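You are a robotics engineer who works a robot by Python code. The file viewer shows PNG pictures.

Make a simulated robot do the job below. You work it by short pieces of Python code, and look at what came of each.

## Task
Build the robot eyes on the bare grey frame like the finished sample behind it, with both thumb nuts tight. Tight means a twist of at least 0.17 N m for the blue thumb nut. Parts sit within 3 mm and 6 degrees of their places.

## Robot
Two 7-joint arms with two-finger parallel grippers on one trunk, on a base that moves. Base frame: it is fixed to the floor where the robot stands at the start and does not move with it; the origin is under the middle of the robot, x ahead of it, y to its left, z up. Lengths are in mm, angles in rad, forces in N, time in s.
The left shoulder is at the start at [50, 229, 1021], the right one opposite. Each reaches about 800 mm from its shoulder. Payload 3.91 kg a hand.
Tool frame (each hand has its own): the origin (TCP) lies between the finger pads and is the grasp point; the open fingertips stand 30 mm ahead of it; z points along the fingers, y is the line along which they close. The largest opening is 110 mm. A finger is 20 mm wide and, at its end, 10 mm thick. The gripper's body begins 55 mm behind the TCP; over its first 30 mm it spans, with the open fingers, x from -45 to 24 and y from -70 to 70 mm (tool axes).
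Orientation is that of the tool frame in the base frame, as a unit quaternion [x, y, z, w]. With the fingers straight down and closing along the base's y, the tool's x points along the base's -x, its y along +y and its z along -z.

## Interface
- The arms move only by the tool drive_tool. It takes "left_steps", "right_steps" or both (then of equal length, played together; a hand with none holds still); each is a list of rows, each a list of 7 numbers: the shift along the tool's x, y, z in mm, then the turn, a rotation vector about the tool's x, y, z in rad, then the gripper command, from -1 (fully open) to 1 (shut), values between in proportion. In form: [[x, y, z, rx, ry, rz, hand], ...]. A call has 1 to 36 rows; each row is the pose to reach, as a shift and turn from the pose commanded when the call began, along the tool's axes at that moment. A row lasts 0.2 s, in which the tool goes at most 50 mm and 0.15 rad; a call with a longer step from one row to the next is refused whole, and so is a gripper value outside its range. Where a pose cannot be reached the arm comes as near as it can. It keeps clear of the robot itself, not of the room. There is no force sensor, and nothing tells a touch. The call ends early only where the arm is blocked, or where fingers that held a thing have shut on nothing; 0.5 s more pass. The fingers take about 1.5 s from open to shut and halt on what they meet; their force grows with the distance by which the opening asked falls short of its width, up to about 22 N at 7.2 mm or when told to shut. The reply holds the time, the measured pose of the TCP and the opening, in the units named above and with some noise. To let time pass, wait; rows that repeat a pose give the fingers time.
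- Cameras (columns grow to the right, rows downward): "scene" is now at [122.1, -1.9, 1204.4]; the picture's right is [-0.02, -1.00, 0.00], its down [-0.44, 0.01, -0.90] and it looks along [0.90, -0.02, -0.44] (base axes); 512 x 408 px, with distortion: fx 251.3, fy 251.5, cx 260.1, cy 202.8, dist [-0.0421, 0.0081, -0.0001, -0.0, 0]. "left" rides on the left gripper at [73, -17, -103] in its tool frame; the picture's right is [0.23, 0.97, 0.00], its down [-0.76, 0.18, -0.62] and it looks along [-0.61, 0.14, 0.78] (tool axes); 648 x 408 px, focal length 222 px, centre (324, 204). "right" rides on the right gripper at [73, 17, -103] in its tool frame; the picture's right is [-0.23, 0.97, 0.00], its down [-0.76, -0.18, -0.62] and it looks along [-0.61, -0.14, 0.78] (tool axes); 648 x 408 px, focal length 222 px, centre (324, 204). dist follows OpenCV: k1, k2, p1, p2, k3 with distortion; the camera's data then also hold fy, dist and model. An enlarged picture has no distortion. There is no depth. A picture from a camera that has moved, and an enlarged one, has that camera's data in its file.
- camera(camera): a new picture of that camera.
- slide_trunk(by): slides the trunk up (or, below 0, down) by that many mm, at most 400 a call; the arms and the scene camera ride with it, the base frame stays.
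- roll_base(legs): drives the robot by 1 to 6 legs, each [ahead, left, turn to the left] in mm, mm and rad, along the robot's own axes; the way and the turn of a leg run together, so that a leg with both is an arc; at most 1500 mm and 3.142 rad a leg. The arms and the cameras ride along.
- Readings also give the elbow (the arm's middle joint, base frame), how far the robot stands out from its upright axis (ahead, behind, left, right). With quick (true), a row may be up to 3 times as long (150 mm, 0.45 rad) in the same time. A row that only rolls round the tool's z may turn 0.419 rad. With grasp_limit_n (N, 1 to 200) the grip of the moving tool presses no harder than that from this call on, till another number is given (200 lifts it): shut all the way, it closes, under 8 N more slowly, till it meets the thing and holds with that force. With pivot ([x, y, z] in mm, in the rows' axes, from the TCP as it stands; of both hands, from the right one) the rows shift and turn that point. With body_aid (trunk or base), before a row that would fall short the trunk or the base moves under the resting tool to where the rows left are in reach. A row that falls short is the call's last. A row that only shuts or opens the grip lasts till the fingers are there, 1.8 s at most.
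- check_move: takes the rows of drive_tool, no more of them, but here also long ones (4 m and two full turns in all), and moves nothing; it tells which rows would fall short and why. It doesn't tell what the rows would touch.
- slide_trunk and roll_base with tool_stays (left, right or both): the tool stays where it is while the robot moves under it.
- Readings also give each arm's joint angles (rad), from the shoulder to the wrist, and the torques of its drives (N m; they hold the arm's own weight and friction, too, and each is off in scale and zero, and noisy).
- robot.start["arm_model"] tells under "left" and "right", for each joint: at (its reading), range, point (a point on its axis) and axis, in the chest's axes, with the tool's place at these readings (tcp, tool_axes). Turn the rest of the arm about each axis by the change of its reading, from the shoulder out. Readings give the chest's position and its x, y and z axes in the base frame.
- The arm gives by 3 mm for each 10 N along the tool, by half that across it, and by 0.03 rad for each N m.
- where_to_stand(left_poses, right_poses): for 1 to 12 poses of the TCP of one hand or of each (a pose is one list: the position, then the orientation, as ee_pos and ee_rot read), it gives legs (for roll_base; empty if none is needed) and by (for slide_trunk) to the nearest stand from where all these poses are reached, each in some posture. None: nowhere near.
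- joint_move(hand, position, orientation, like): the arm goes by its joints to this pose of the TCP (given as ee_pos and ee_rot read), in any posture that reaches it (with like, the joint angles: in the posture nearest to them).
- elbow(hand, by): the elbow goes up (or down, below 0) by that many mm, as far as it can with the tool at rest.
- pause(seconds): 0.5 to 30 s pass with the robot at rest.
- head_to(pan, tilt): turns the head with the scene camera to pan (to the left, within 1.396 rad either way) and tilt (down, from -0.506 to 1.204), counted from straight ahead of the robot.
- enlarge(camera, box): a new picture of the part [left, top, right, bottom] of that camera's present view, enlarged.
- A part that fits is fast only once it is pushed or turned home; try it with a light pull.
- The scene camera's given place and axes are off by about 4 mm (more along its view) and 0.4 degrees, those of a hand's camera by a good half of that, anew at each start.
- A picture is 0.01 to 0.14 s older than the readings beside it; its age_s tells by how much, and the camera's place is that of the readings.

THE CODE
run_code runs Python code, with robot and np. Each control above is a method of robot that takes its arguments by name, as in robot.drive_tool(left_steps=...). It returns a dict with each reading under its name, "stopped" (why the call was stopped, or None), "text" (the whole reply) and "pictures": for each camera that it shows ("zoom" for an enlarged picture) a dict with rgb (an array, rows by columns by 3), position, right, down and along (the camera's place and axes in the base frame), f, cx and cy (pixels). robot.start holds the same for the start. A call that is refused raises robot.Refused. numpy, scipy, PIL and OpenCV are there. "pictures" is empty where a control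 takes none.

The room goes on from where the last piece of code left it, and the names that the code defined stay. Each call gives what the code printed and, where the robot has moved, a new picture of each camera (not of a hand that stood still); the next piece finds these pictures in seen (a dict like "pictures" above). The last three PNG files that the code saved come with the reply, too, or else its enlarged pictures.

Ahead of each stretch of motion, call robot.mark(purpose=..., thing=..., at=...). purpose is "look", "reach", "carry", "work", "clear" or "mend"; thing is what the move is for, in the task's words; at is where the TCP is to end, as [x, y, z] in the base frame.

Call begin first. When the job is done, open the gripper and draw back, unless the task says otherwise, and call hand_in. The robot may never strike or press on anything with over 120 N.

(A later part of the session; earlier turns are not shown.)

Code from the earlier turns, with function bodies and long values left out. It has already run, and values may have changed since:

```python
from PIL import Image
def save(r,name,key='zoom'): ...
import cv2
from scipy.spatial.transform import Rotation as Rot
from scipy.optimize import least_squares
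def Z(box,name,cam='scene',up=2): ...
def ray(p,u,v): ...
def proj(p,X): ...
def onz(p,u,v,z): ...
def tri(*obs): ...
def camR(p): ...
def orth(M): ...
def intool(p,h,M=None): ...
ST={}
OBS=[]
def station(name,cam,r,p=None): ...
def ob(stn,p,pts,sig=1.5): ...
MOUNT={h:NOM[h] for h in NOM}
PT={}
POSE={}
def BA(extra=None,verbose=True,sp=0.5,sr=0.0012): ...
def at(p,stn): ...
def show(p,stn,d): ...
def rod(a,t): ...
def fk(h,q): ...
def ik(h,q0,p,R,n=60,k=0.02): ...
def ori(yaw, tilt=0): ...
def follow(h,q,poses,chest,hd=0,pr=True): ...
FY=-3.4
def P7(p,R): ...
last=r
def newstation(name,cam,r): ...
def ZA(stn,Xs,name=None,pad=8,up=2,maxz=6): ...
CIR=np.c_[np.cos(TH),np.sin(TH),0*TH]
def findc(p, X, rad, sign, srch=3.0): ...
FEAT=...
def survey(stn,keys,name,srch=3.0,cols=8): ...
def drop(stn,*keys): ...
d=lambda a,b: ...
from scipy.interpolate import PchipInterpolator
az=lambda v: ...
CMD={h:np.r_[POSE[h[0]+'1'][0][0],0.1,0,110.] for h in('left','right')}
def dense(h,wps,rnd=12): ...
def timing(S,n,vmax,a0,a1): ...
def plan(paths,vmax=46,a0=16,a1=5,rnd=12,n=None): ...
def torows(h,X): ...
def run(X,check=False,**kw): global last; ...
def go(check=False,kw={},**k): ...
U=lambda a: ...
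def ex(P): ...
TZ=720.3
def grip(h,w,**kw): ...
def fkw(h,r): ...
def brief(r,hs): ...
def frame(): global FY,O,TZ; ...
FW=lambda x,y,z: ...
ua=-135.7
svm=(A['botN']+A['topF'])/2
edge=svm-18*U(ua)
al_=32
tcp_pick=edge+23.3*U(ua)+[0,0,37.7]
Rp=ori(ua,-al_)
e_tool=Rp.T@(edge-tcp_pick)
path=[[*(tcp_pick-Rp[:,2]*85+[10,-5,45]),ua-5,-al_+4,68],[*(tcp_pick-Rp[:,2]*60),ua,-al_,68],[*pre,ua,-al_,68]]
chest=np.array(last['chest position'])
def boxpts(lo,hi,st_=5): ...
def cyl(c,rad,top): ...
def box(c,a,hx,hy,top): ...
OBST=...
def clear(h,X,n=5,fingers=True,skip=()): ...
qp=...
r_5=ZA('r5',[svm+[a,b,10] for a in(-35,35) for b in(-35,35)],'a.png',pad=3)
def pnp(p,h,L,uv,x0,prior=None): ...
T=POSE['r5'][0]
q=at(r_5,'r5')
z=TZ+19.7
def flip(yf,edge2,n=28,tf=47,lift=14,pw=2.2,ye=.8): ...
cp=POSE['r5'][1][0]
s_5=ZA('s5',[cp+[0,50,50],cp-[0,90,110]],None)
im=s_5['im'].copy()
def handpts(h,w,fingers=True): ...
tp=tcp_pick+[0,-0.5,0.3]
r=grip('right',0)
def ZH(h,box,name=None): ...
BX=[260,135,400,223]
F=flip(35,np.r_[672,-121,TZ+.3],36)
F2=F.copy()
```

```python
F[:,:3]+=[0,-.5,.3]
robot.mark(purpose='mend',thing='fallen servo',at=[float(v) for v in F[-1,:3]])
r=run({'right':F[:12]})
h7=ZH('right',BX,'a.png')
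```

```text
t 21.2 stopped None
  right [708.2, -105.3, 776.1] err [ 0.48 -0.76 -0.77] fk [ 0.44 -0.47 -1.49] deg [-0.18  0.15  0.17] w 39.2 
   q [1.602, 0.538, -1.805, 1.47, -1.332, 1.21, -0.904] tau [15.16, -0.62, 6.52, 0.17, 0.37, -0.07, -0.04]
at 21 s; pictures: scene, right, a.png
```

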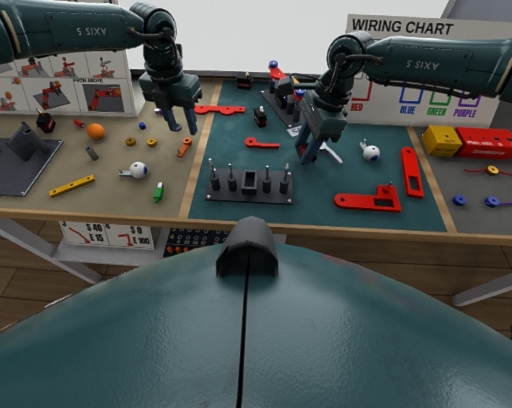

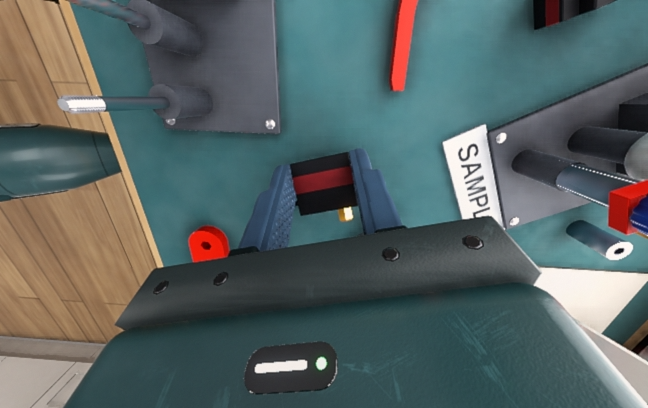

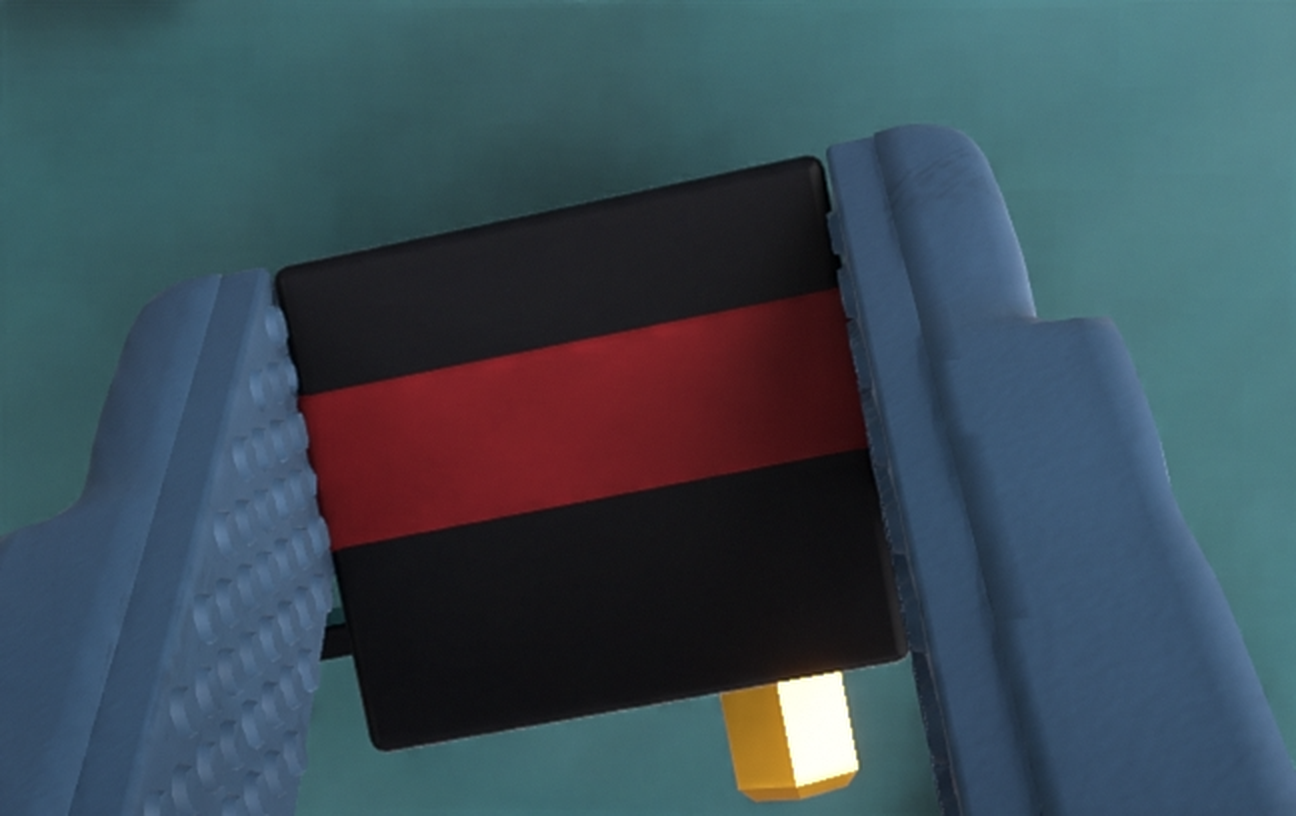

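```python
print(robot.check_move(right_steps=torows('right',F[12:]))['text'])
r=run({'right':F[12:]})
h8=ZH('right',[230,110,430,236],'a.png')
```

```text
every row is in reach
t 26.4 stopped None
  right [645.1, -140.7, 752.0] err [-0.23 -0.52  0.58] fk [-0.42  0.12 -0.77] deg [-0.17  0.38  0.13] w 39.2 
   q [1.426, 1.011, -1.927, 2.189, -2.688, 0.681, -2.032] tau [10.55, 0.45, 5.69, 2.68, -0.34, -0.26, -0.08]
at 26 s; pictures: scene, right, a.png
```

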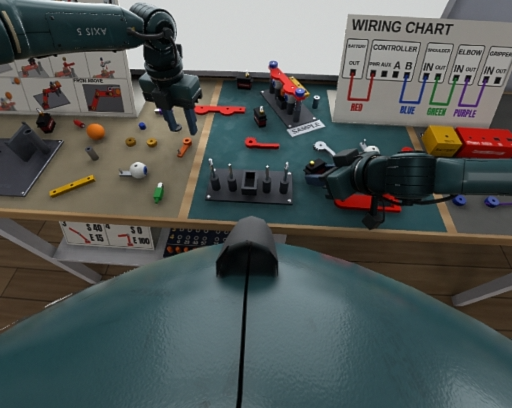

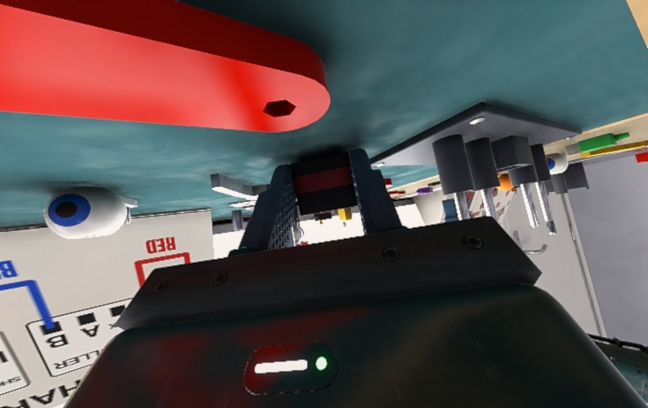

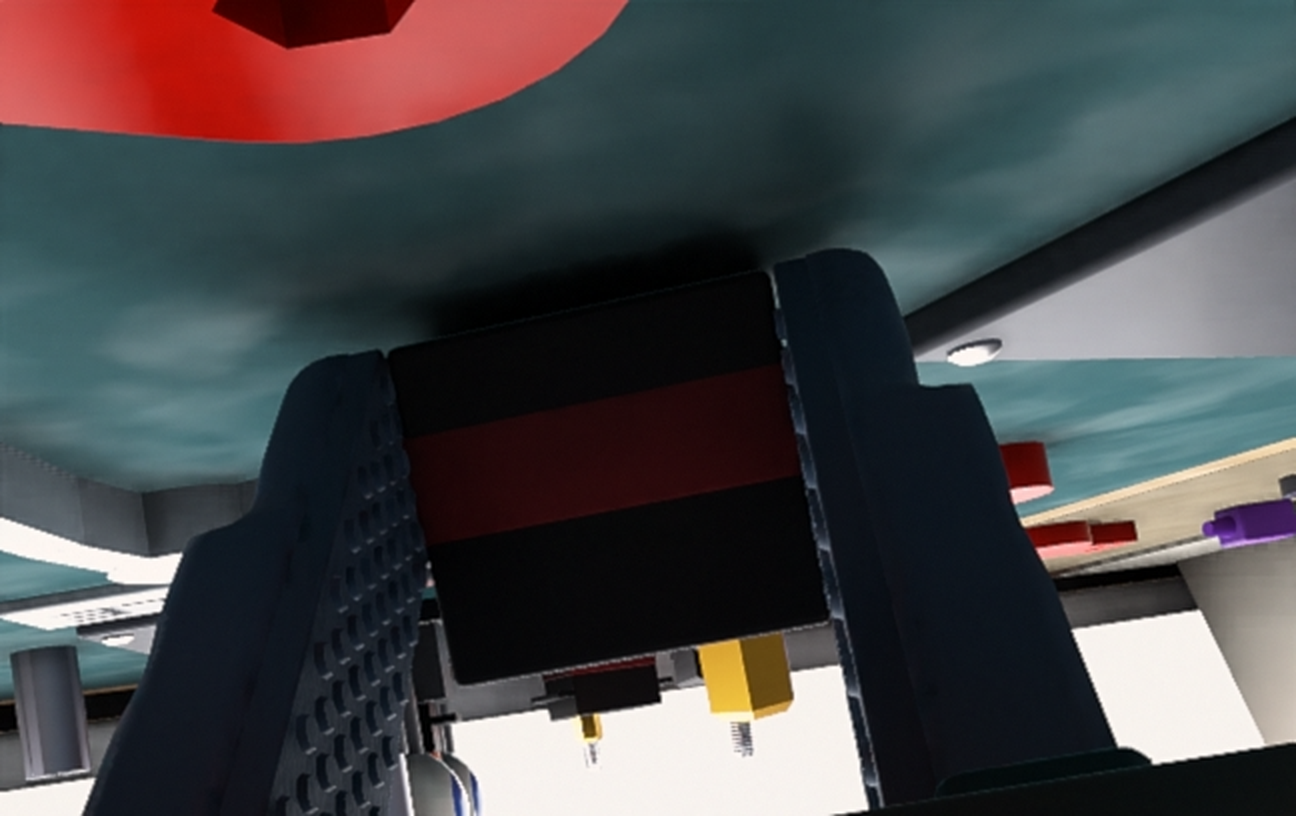

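```python
r=grip('right',63)
h9=ZH('right',[230,110,430,236],None); Image.fromarray(h9['rgb']).save('b.png')
c=CMD['right'].copy(); Rz_=ori(*c[3:5])[:,2]; svc=np.array([672,-121.5,TZ])-10*U(35)
path=[[*(c[:3]-Rz_*20+[0,0,14]),35,44,63],[svc[0]-22,svc[1]-14,808,20,28,60],[svc[0],svc[1],810,-55,0,42]]
X=plan({'right':path},rnd=6); OBST['servo']=box(svc,35,10,20,TZ+36); clear('right',plan({'right':path},rnd=6,vmax=10)['right']); del OBST['servo']
```

```text
t 27.1 stopped None
  right [645.1, -140.8, 752.1] err [-0.23 -0.62  0.68] fk [-0.52  0.12 -0.77] deg [-0.24  0.24  0.07] w 63.3 
   q [1.426, 1.011, -1.927, 2.189, -2.688, 0.681, -2.032] tau [9.66, 0.25, 5.92, 2.64, -0.35, -0.28, -0.05]
clearance [('wjaw', 9.6), ('table', 11.5), ('servo', 11.5), ('plate', 25.7), ('redL', 28.6)]
at 27 s; pictures: scene, right, b.png
```

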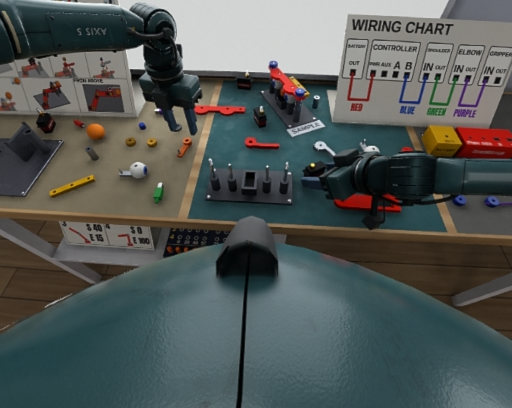

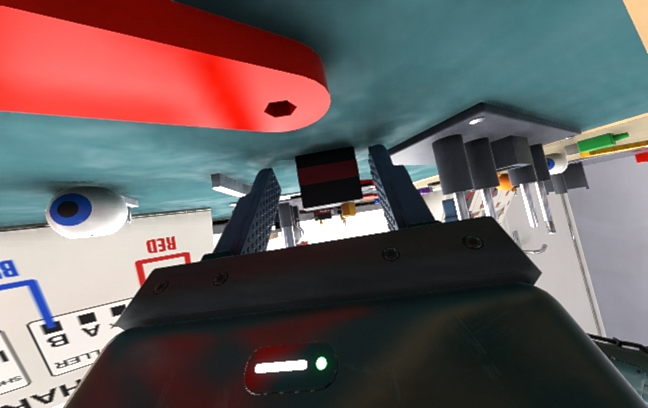

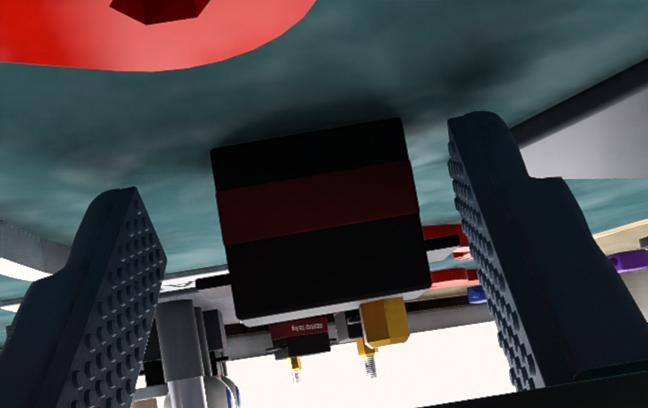

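```python
robot.mark(purpose='mend',thing='servo',at=[float(svc[0]),float(svc[1]),767])
r=run(X)
newstation('r6','right',r)
o=survey('r6','scFR scNR armhex'.split(),'b.png',2.5)
r_6=ZA('r6',[svc+a*U(35)+b*U(125)+[0,0,c] for a in(-14,14) for b in(-28,28) for c in(0,44)],'a.png')
```

```text
t 30.9 stopped None
  right [664.1, -127.0, 809.6] err [ 0.29  0.24 -0.4 ] fk [-0.46 -1.23  0.85] deg [-0.05 -0.1  -0.13] w 41.9 
   q [1.639, 0.599, -1.728, 1.723, -1.532, 1.445, -1.063] tau [14.02, -1.3, 6.4, 0.23, -0.02, -0.08, -0.03]
at 31 s; pictures: scene, right, b.png, a.png
```

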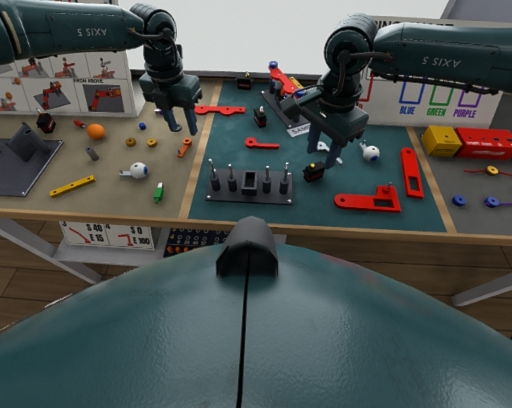

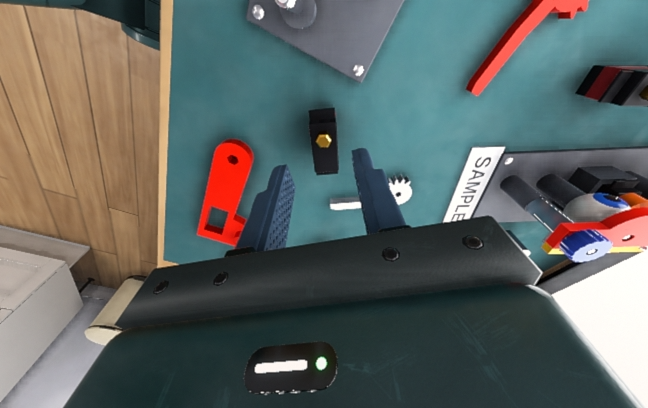

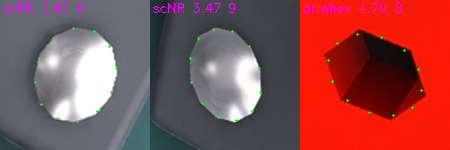

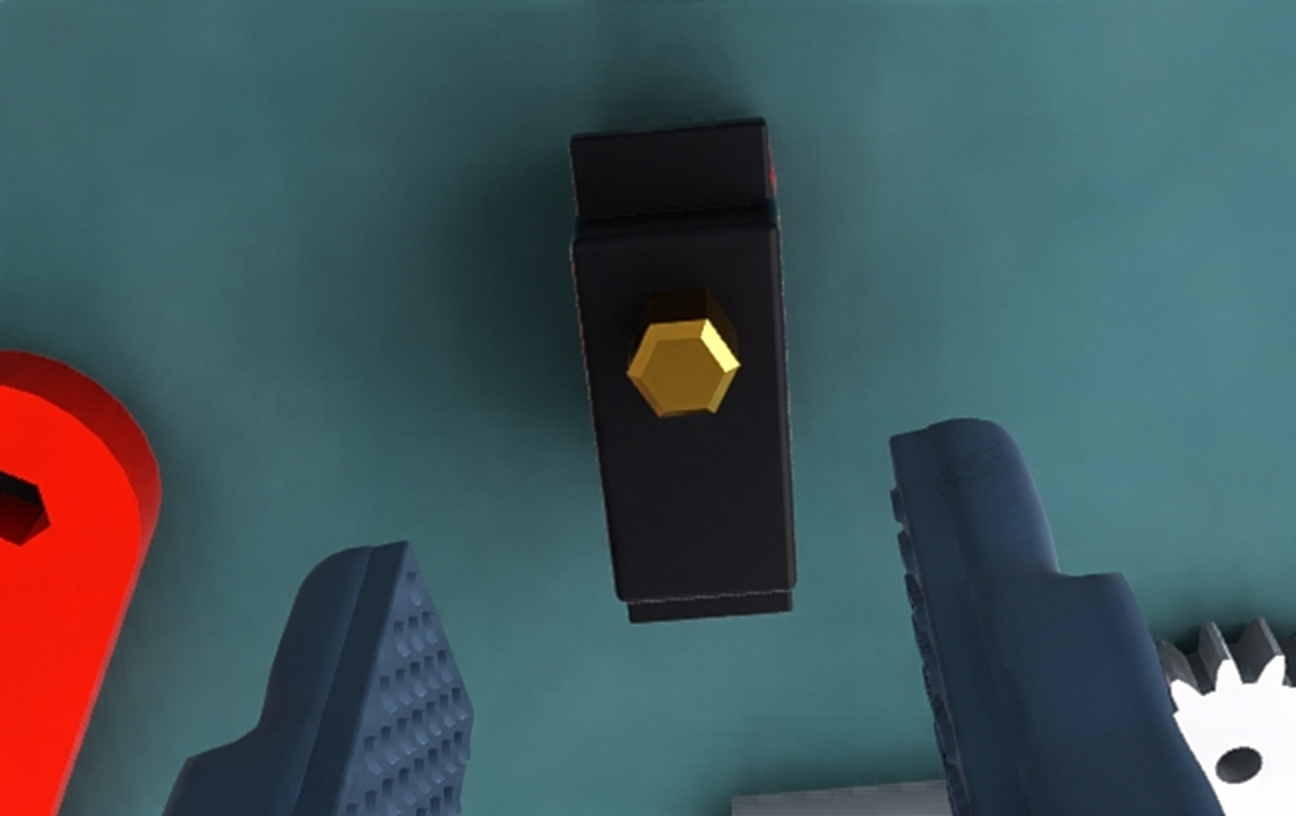

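```python
ob('r6',r_6,{'F+-@r6':(406,541),'F++@r6':(890,437),'F--@r6':(473,714)},4)
BA(ex,False); frame(); T=POSE['r6'][0]; off=T[0]-CMD['right'][:3]; print(off,TZ,az(-T[1][:,0]))
q=at(r_6,'r6'); c=np.array([onz(q,*uv,TZ+35.7) for uv in((571,240),(780,223),(797,589),(617,602))]); print(c,c.mean(0))
print([onz(q,683.5,374,TZ+z) for z in(45,46)])
sa=az(c[2]+c[3]-c[0]-c[1]); svc=c.mean(0); print(sa)
t=np.r_[svc[:2],TZ+23+30]-off
r=go(right=[[t[0],t[1],792,sa,0,38],[*t,sa,0,32]],rnd=4)
r=grip('right',0)
newstation('r7','right',r)
o=survey('r7','scFR armhex'.split(),'b.png',2.5)
BXS=[255,115,395,203]
h7=ZH('right',BXS,'b.png')
```

```text
[-0.01 -0.23  0.11] 720.5308615557092 -54.99983245017055
[[ 646.69 -109.7   756.23]
 [ 664.35 -100.9   756.23]
 [ 682.05 -136.15  756.23]
 [ 664.46 -144.96  756.23]] [ 664.39 -122.93  756.23]
[array([ 659.99, -114.34,  765.53]), array([ 659.83, -113.94,  766.53])]
-63.29534353506816
t 32.4 stopped None
  right [664.1, -123.1, 773.6] err [-0.3  -0.4   0.18] fk [-0.03 -0.43  0.64] deg [ 0.06  0.1  -0.21] w 32.7 
   q [1.592, 0.571, -1.78, 1.698, -1.578, 1.374, -0.908] tau [13.61, -0.08, 6.66, 0.79, 0.05, -0.04, -0.05]
t 33.1 stopped None
  right [664.1, -123.1, 773.4] err [-0.3  -0.4  -0.02] fk [-0.06 -0.43  0.59] deg [ 0.06  0.1  -0.21] w 19.2 
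   q [1.592, 0.571, -1.78, 1.698, -1.578, 1.374, -0.908] tau [13.96, -0.2, 6.69, 0.96, 0.09, 0.03, -0.04]
at 33 s; pictures: scene, right, b.png
```

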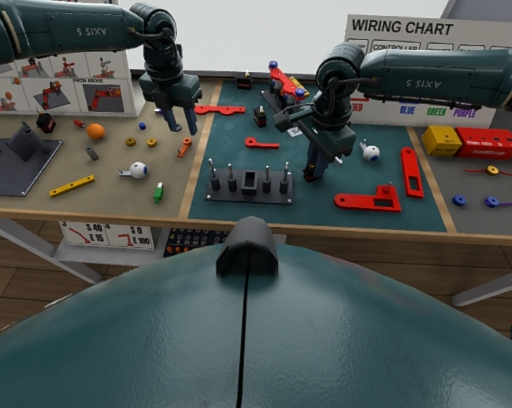

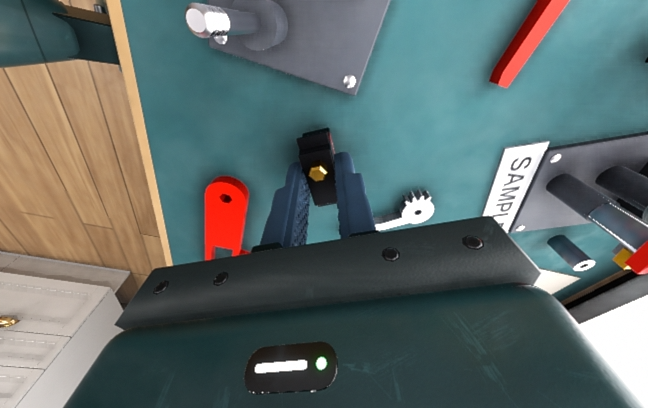

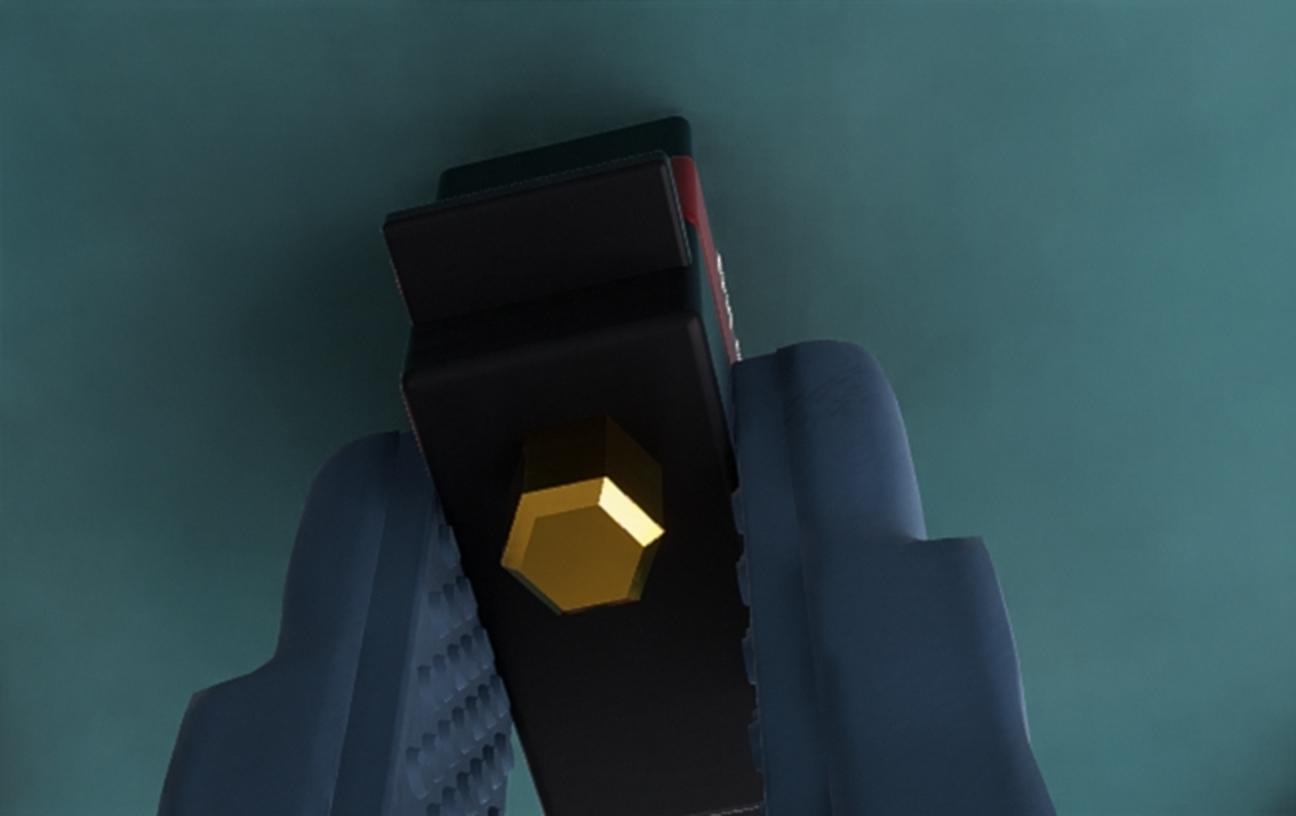

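```python
def locate(stn,sp=0.6,sr=0.0012,P=None,verbose=True):
    S=ST[stn]; m=MOUNT[S['cam']]; P=P or PT; obs=[o for o in OBS if o[0]==stn and o[1] in P]
    def pose(x):
        t=S['pos']+x[:3]; R=Rot.from_rotvec(x[3:]).as_matrix()@S['R']; return (t,R),(t+R@m[0],R@m[1])
    def res(x):
        T,C=pose(x); r=[]
        for s,k,u,v,sg in obs:
            c=C[1].T@(P[k]-C[0]); sg=np.hypot(sg,0.06/c[2]); r+=[(c[0]/c[2]-u)/sg,(c[1]/c[2]-v)/sg]
        return np.r_[r,x[:3]/sp,x[3:]/sr]
    s=least_squares(res,np.zeros(6),x_scale=[1,1,1,.003,.003,.003],loss='soft_l1',f_scale=2); POSE[stn]=pose(s.x); T=POSE[stn][0]
    if verbose: print(stn,'tcp',T[0],'off',T[0]-CMD[S['cam']][:3],'deg',np.degrees(Rot.from_matrix(T[1]@ori(*CMD[S['cam']][3:5]).T).as_rotvec()),'sd',np.sqrt(np.diag(np.linalg.inv(s.jac.T@s.jac)))[:3],'res',{o[1]:round(float(np.hypot(*e)),1) for o,e in zip(obs,s.fun[:-6].reshape(-1,2))})
    return T
T=locate('r7'); q=at(h7,'r7')
for n,uv,z in(('b1',(441,170),.3),('b2',(688,114),.3),('t1',(401,378),35.7),('t2',(701,314),35.7),('sh',(582,558),45.2),):
    X=onz(q,*uv,TZ+z); print(n,T[1].T@(X-T[0]))
inh=np.array([-0.3,0.1,T[0][2]-TZ]); t=FW(10,0,28+4)-ori(FY)@inh; c=CMD['right']
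path=[[c[0],c[1],800,c[3],0,0],[685,-75,818,-25,0,0],[*FW(58,0,0)[:2],818,FY,0,0],[t[0],t[1],817,FY,0,0],[*t,FY,0,0]]
X=plan({'right':path},rnd=7,vmax=6)['right']; X[:,5]=20; clear('right',X)
sp_=np.vstack([boxpts((-20,-10,17),(20,10,53),3),boxpts((-27,-10,24),(27,10,27),3)]); print(min(min(OBST[k](x[:3]+sp_@ori(*x[3:5]).T).min() for k in OBST if k[0]=='p') for x in X))
robot.mark(purpose='carry',thing='servo',at=[float(t[0]),float(t[1]),779])
r=go(right=path,rnd=7,vmax=28,a0=10,a1=3)
newstation('r8','right',r)
h8=ZH('right',BXS,'a.png')
o=survey('r8','scNL scNR scFL scFR'.split(),'b.png',2)
```

```text
r7 tcp [ 664.73 -123.    773.08] off [ 0.33 -0.3  -0.35] deg [ 0.06  0.09 -0.19] sd [0.09 0.09 0.19] res {'scFR': 0.1, 'armhex': 0.2}
b1 [19.53 -9.6  52.29]
b2 [19.45  9.89 52.27]
t1 [19.6  -9.5  16.89]
t2 [19.54 10.02 16.87]
sh [9.65 0.09 7.36]
clearance [('pL', 7.4), ('pR', 7.6), ('pLpost', 13.2), ('pRpost', 13.2), ('table', 28.9)]
16.928127760845
t 37.2 stopped None
  right [635.8, 17.9, 804.8] err [ 0.75  0.42 -0.28] fk [-0.38  0.44 -1.04] deg [ 0.    0.11 -0.15] w 19.2 
   q [1.623, 0.197, -1.712, 1.571, -1.515, 1.442, -1.71] tau [14.23, 0.16, 6.55, 0.19, 0.03, 0.04, -0.09]
at 37 s; pictures: scene, right, a.png, b.png
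```

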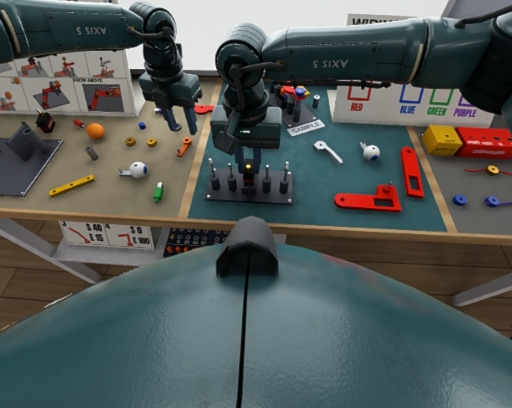

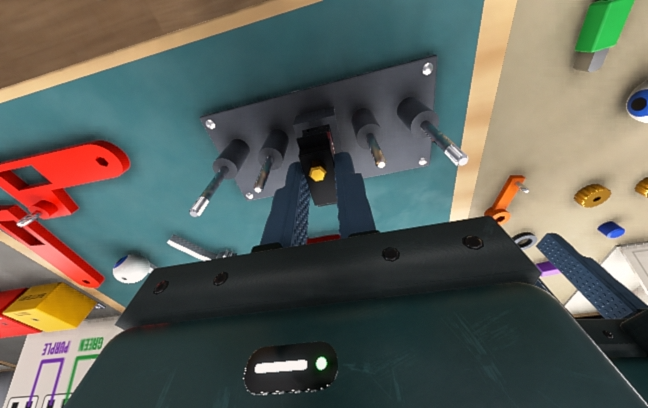

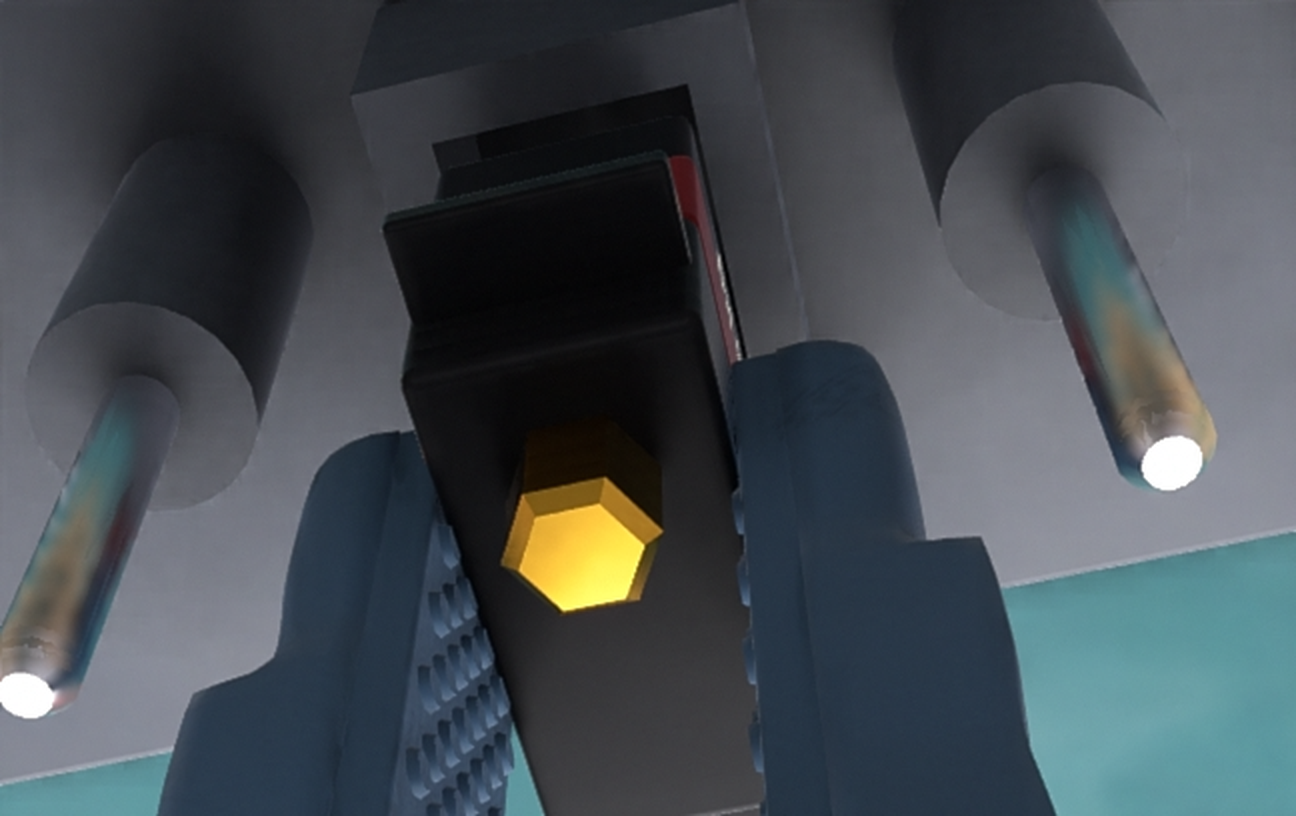

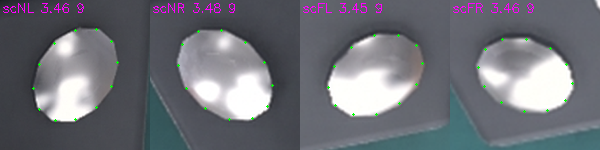

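```python
o=survey('r8','pL pR pLL pRR'.split(),'b.png',1)
ob('r8',h8,dict(iNL=(688,85),iNR=(433,144),oNR=(351,95)))
BA(ex); frame(); print(O,FY)
FL=lambda X: np.array([(X-O)@U(FY),(X-O)@U(FY+90),X[2]-O[2]])
print({k:FL(PT[k]) for k in 'iNL iNR iFL iFR pLL pRR scNL scNR scFL scFR horn_hex eye1 link1 b1 nut1 sp1'.split()})
T=locate('r8')
for n,v in dict(b1=(19.75,-9.85,52.55),b2=(19.7,10.15,52.55),c=(-0.3,0.15,52.55)).items(): print(n,FL(T[0]+T[1]@v))
```

```text
left [ 1.98 -3.54 -1.14] [-0.18 -0.19  0.1 ] sd [0.27 0.2  0.53] [0.06 0.05 0.05]
right [ 1.27  1.62 -0.09] [-0.08  0.14 -0.06] sd [0.24 0.15 0.5 ]
scene [3.12 0.55 3.08] [0.09 0.17 0.08] sd [0.86 0.88 0.86] finger [ 9.59  1.08 29.6 ] rms 0.3128856539797134
bad []
[625.36  18.22 720.58] -3.520596132245558
{'iNL': array([-10.23,  10.3 ,  27.97]), 'iNR': array([-10.26, -10.2 ,  27.96]), 'iFL': array([30.27, 10.3 , 27.9 ]), 'iFR': array([ 30.3 , -10.33,  27.92]), 'pLL': array([-0.04, 72.01, 93.  ]), 'pRR': array([ -0.04, -72.  ,  93.04]), 'scNL': array([-24.91,  84.98,   6.76]), 'scNR': array([-24.92, -85.01,   6.72]), 'scFL': array([49.08, 84.96,  6.76]), 'scFR': array([ 49.08, -85.04,   6.76]), 'horn_hex': array([136.25, 166.4 ,  12.13]), 'eye1': array([ 31.26, 252.16,  30.  ]), 'link1': array([  6.45, 362.59,   8.92]), 'b1': array([274.03, 192.79,   8.02]), 'nut1': array([  -1.3 , -448.03,   11.1 ]), 'sp1': array([ 75.24, 381.2 ,  32.25])}
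r8 tcp [635.38  17.74 805.28] off [0.33 0.26 0.21] deg [ 0.03  0.16 -0.15] sd [0.04 0.04 0.06] res {'scNL': 0.2, 'scNR': 0.2, 'scFL': 0.3, 'scFR': 0.3, 'pL': 0.2, 'pR': 0.2, 'pLL': 0.3, 'pRR': 0.2, 'iNL': 0.4, 'iNR': 0.2, 'oNR': 0.2}
b1 [-9.89 -9.65 32.21]
b2 [-9.79 10.35 32.21]
c [10.18  0.3  32.15]
at 37 s; pictures: b.png
```

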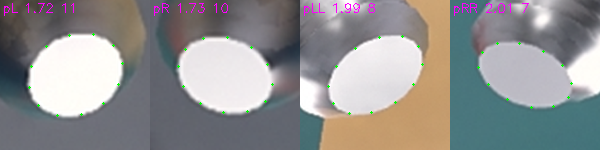

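```python
def step(h,d=(0,0,0),dyaw=0,w=None,base=None):
    x=(CMD[h] if base is None else base).copy(); x[:3]+=d[0]*U(FY)+d[1]*U(FY+90)+[0,0,d[2]]; x[3]+=dyaw
    if w is not None: x[5]=w
    return x
NS=[20]
def loc(h,keys='scNL scNR scFL scFR',name=None,srch=2):
    NS[0]+=1; s='%s%d'%(h[0],NS[0]); newstation(s,h,last); o=survey(s,keys.split(),name or '/tmp/x.jpg',srch)
    bad=[k for k,(p,uv,rad,sc_) in o.items() if abs(rad/FEAT[k][0]-1)>.06 or sc_<4]
    drop(s,*bad)
    if bad: print('not seen:',bad)
    T=locate(s); STX[s]=ST.pop(s); OBS[:]=[o for o in OBS if o[0]!=s]; return T,s
STX={}
r=run({'right':[step('right',(-.18,-.3,-2),.2),step('right',(-.18,-.3,-3.5),.2),step('right',(-.18,-.3,-5.5),.2),step('right',(-.18,-.3,-7.5),.2)]})
T,s=loc('right'); print(FL(T[0]+T[1]@(-0.3,0.15,52.55)))
h9=ZH('right',BXS); Image.fromarray(h9['rgb']).save('a.png')
```

```text
t 38.3 stopped None
  right [635.8, 15.9, 797.7] err [ 0.95 -1.3   0.12] fk [ 0.26  0.08 -1.05] deg [ 0.    0.11 -0.35] w 19.2 
   q [1.611, 0.197, -1.721, 1.569, -1.527, 1.431, -1.712] tau [14.14, -0.66, 6.52, 0.29, 0.03, -0.03, -0.08]
r21 tcp [635.58  17.33 797.91] off [0.73 0.13 0.34] deg [ 0.01  0.12 -0.32] sd [0.09 0.12 0.1 ] res {'scNL': 0.1, 'scNR': 0.2, 'scFL': 0.4, 'scFR': 0.2}
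[10.44 -0.11 24.78]
at 38 s; pictures: scene, right, a.png
```

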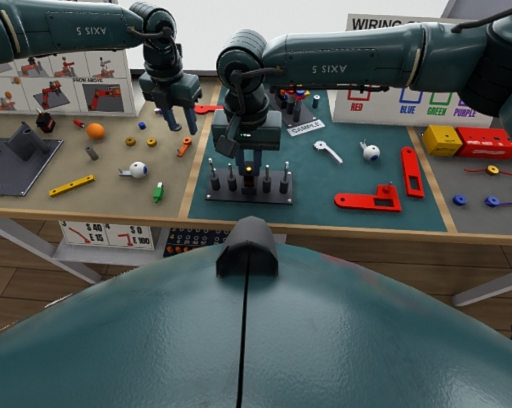

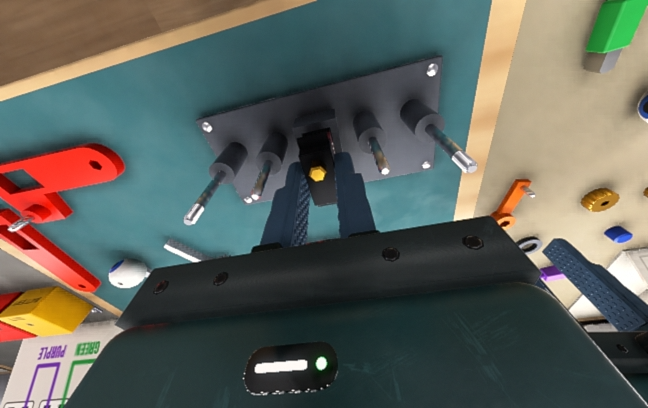

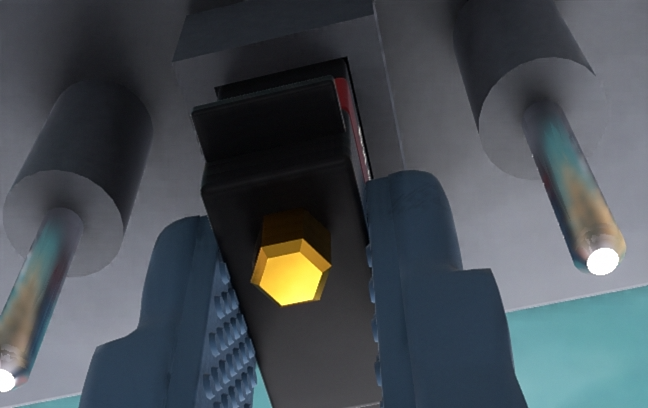

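```python
robot.mark(purpose='work',thing='servo',at=[635.4,17.3,779])
r=run({'right':[step('right',(-.4,0,-d)) for d in(3,7,11,15,18,20,21.3)]})
T,s=loc('right'); print(FL(T[0]+T[1]@(-0.3,0.15,52.55)))
h9=ZH('right',BXS); Image.fromarray(h9['rgb']).save('a.png')
```

```text
t 40.0 stopped None
  right [634.8, 16.9, 778.7] err [ 0.35 -0.32  2.42] fk [-0.1   0.32  2.37] deg [-0.   -0.11  0.23] w 19.2 
   q [1.581, 0.194, -1.742, 1.566, -1.559, 1.401, -1.716] tau [11.62, -0.74, 4.53, 0.2, -0.11, -0.18, -0.09]
r22 tcp [634.87  17.35 779.05] off [0.41 0.13 2.77] deg [ 0.01 -0.1   0.18] sd [0.08 0.11 0.09] res {'scNL': 0.5, 'scNR': 0.1, 'scFL': 0.2, 'scFR': 0.2}
[ 9.93 -0.11  5.91]
at 40 s; pictures: scene, right, a.png
```

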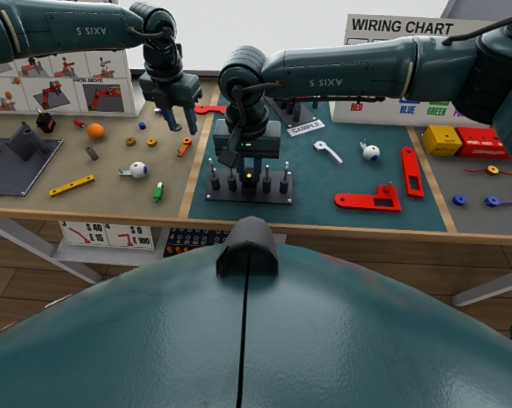

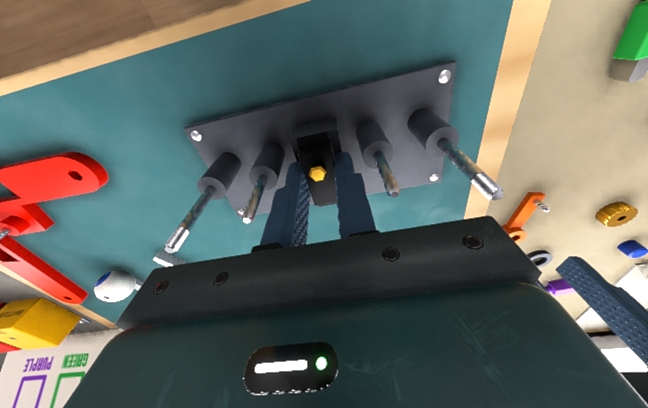

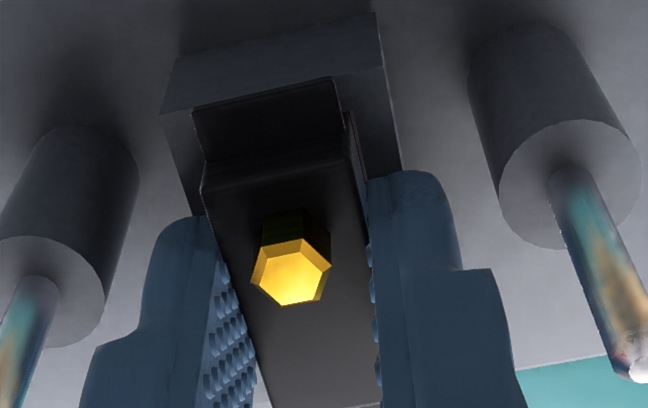

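```python
robot.mark(purpose='clear',thing='servo',at=[635,17,870])
r=run({'right':[step('right',(0,0,2.4),w=28),step('right',(0,0,2.4),w=28)]})
c=CMD['right'].copy(); e2=PT['eye2']; ea2=az(PT['eye2_pin']-e2); print(e2,ea2)
path=[[c[0],c[1],868,c[3],0,28],[e2[0]-8,e2[1]+20,868,ea2-90+5,0,47],[e2[0],e2[1],795,ea2-90,0,47]]
clear('right',plan({'right':path},vmax=8)['right'])
robot.mark(purpose='reach',thing='eye',at=[float(e2[0]),float(e2[1]),759])
r=go(right=path)
T,s=loc('right','eye2 arm2hex armhex','b.png')
he=ZH('right',[250,100,430,213]); Image.fromarray(he['rgb']).save('a.png'); s_e2=s
TL,s=loc('left','brass1 brass2 sp1 jaw horn_hex'); print(az(-TL[1][:,0]),PT['horn_hex'],az(PT['horn_pin']-PT['horn_hex']))
newstation('sx','scene',last); POSE['sx']=POSE['s1']; STX['sx']=ST.pop('sx')
def ZS(Xs,name,pad=4,up=2):
    ST['sx']=STX['sx']; p=ZA('sx',Xs,name,pad,up); del ST['sx']; return p
sv=ZS([FW(-20,-45,6),FW(40,45,70)],'b.png'); print(proj(sv,FW(0,0,51.2)))
```

```text
t 40.7 stopped None
  right [634.9, 15.7, 777.6] err [ 0.45 -1.52 -1.08] fk [-0.   -0.05 -1.42] deg [-0.   -0.11  0.23] w 27.9 
   q [1.58, 0.194, -1.744, 1.566, -1.56, 1.4, -1.716] tau [13.89, -1.02, 6.25, 0.64, 0.16, -0.08, -0.03]
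[ 724.81 -266.45  750.6 ] 9.965707511141558
clearance [('pRpost', 2.3), ('pLpost', 2.8), ('pR', 3.3), ('pL', 3.8), ('eye2', 15.4)]
t 44.4 stopped None
  right [726.2, -267.0, 794.0] err [ 1.39 -0.55 -1.  ] fk [ 0.96  0.52 -1.23] deg [-0.01  0.16  0.01] w 46.0 
   q [1.627, 0.791, -1.772, 1.464, -1.511, 1.419, -1.079] tau [14.41, -0.37, 6.48, 0.62, 0.01, -0.05, 0.02]
r23 tcp [ 726.06 -267.12  794.57] off [ 1.25 -0.68 -0.43] deg [-0.    0.18  0.01] sd [0.1  0.11 0.12] res {'eye2': 0.3, 'arm2hex': 0.2, 'armhex': 0.2}
l24 tcp [772.62 176.25 790.74] off [0.07 0.19 0.74] deg [-0.02 -0.13 -0.05] sd [0.08 0.09 0.07] res {'brass1': 0.1, 'brass2': 0.6, 'sp1': 0.3, 'jaw': 0.2, 'horn_hex': 0.5}
164.06063529078716 [771.58 175.94 732.72] 164.30821004992524
[506.86 406.31]
at 44 s; pictures: scene, right, a.png, b.png
```

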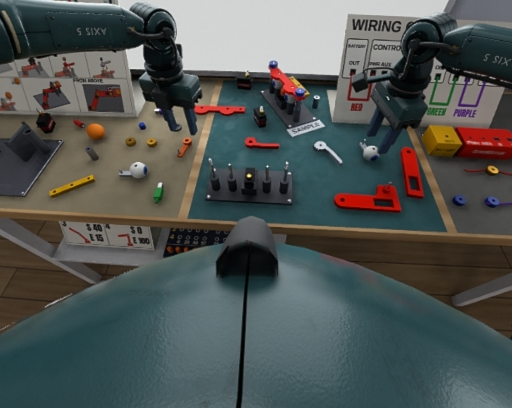

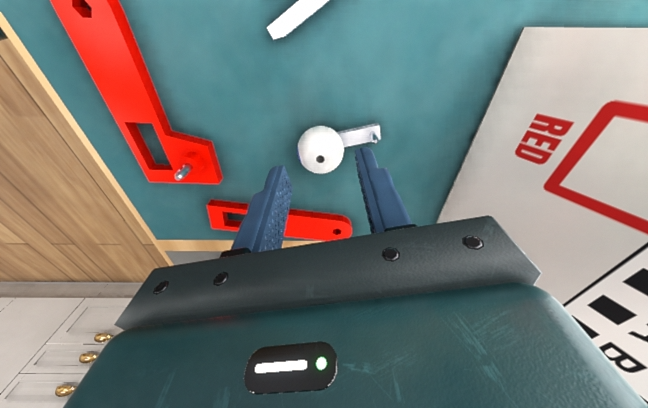

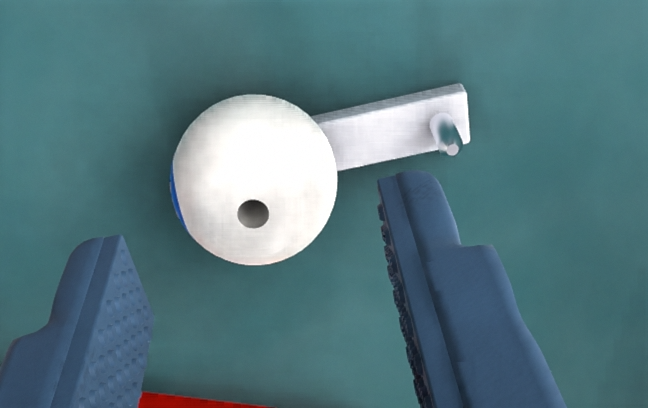

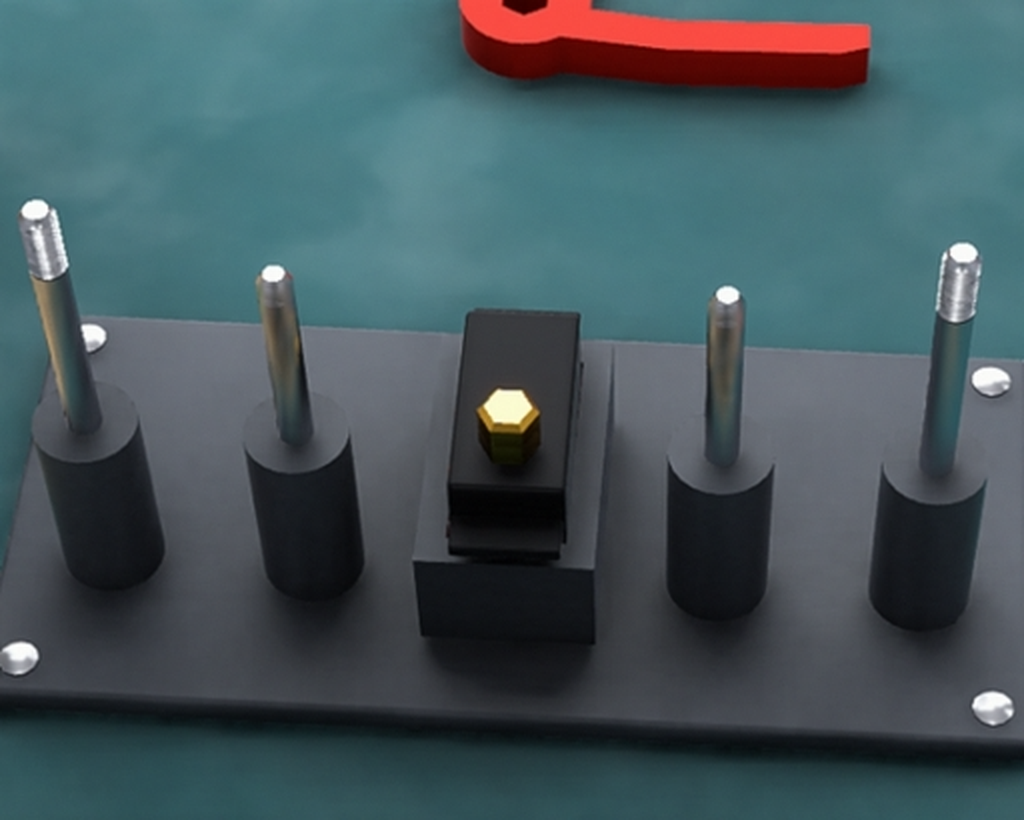

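```python
hc=PT['horn_hex']; ha=az(PT['horn_pin']-hc); off=TL[0]-CMD['left'][:3]
t=np.r_[hc[:2],TZ+31.6]-off
robot.mark(purpose='reach',thing='orange horn',at=[float(v) for v in t])
r=go(left=[[*t,ha,0,30]])
r=grip('left',0)
T,s=loc('left','brass1 brass2 sp1 jaw')
BXL=[253,135,393,223]
hh=ZH('left',BXL,'a.png'); Th=T
```

```text
t 45.4 stopped None
  left [771.2, 176.7, 752.1] err [-0.3   0.95  0.66] fk [ 0.19  1.86 -0.71] deg [-0.02 -0.11 -0.18] w 30.9 
   q [1.682, 0.408, -2.068, 1.162, -1.281, 1.203, 0.394] tau [16.76, -0.02, 4.84, -1.71, -0.08, -0.12, 0.19]
t 46.0 stopped None
  left [771.2, 176.7, 752.1] err [-0.3   0.95  0.66] fk [ 0.09  1.86 -0.71] deg [-0.02 -0.11 -0.18] w 20.0 
   q [1.682, 0.408, -2.068, 1.162, -1.281, 1.203, 0.394] tau [16.59, 0.42, 4.34, -1.85, -0.01, -0.02, 0.18]
l25 tcp [771.9  176.57 751.85] off [0.4  0.82 0.41] deg [-0.02 -0.12 -0.23] sd [0.05 0.1  0.05] res {'brass1': 0.5, 'brass2': 0.5, 'sp1': 0.1, 'jaw': 0.1}
at 46 s; pictures: scene, left, a.png
```

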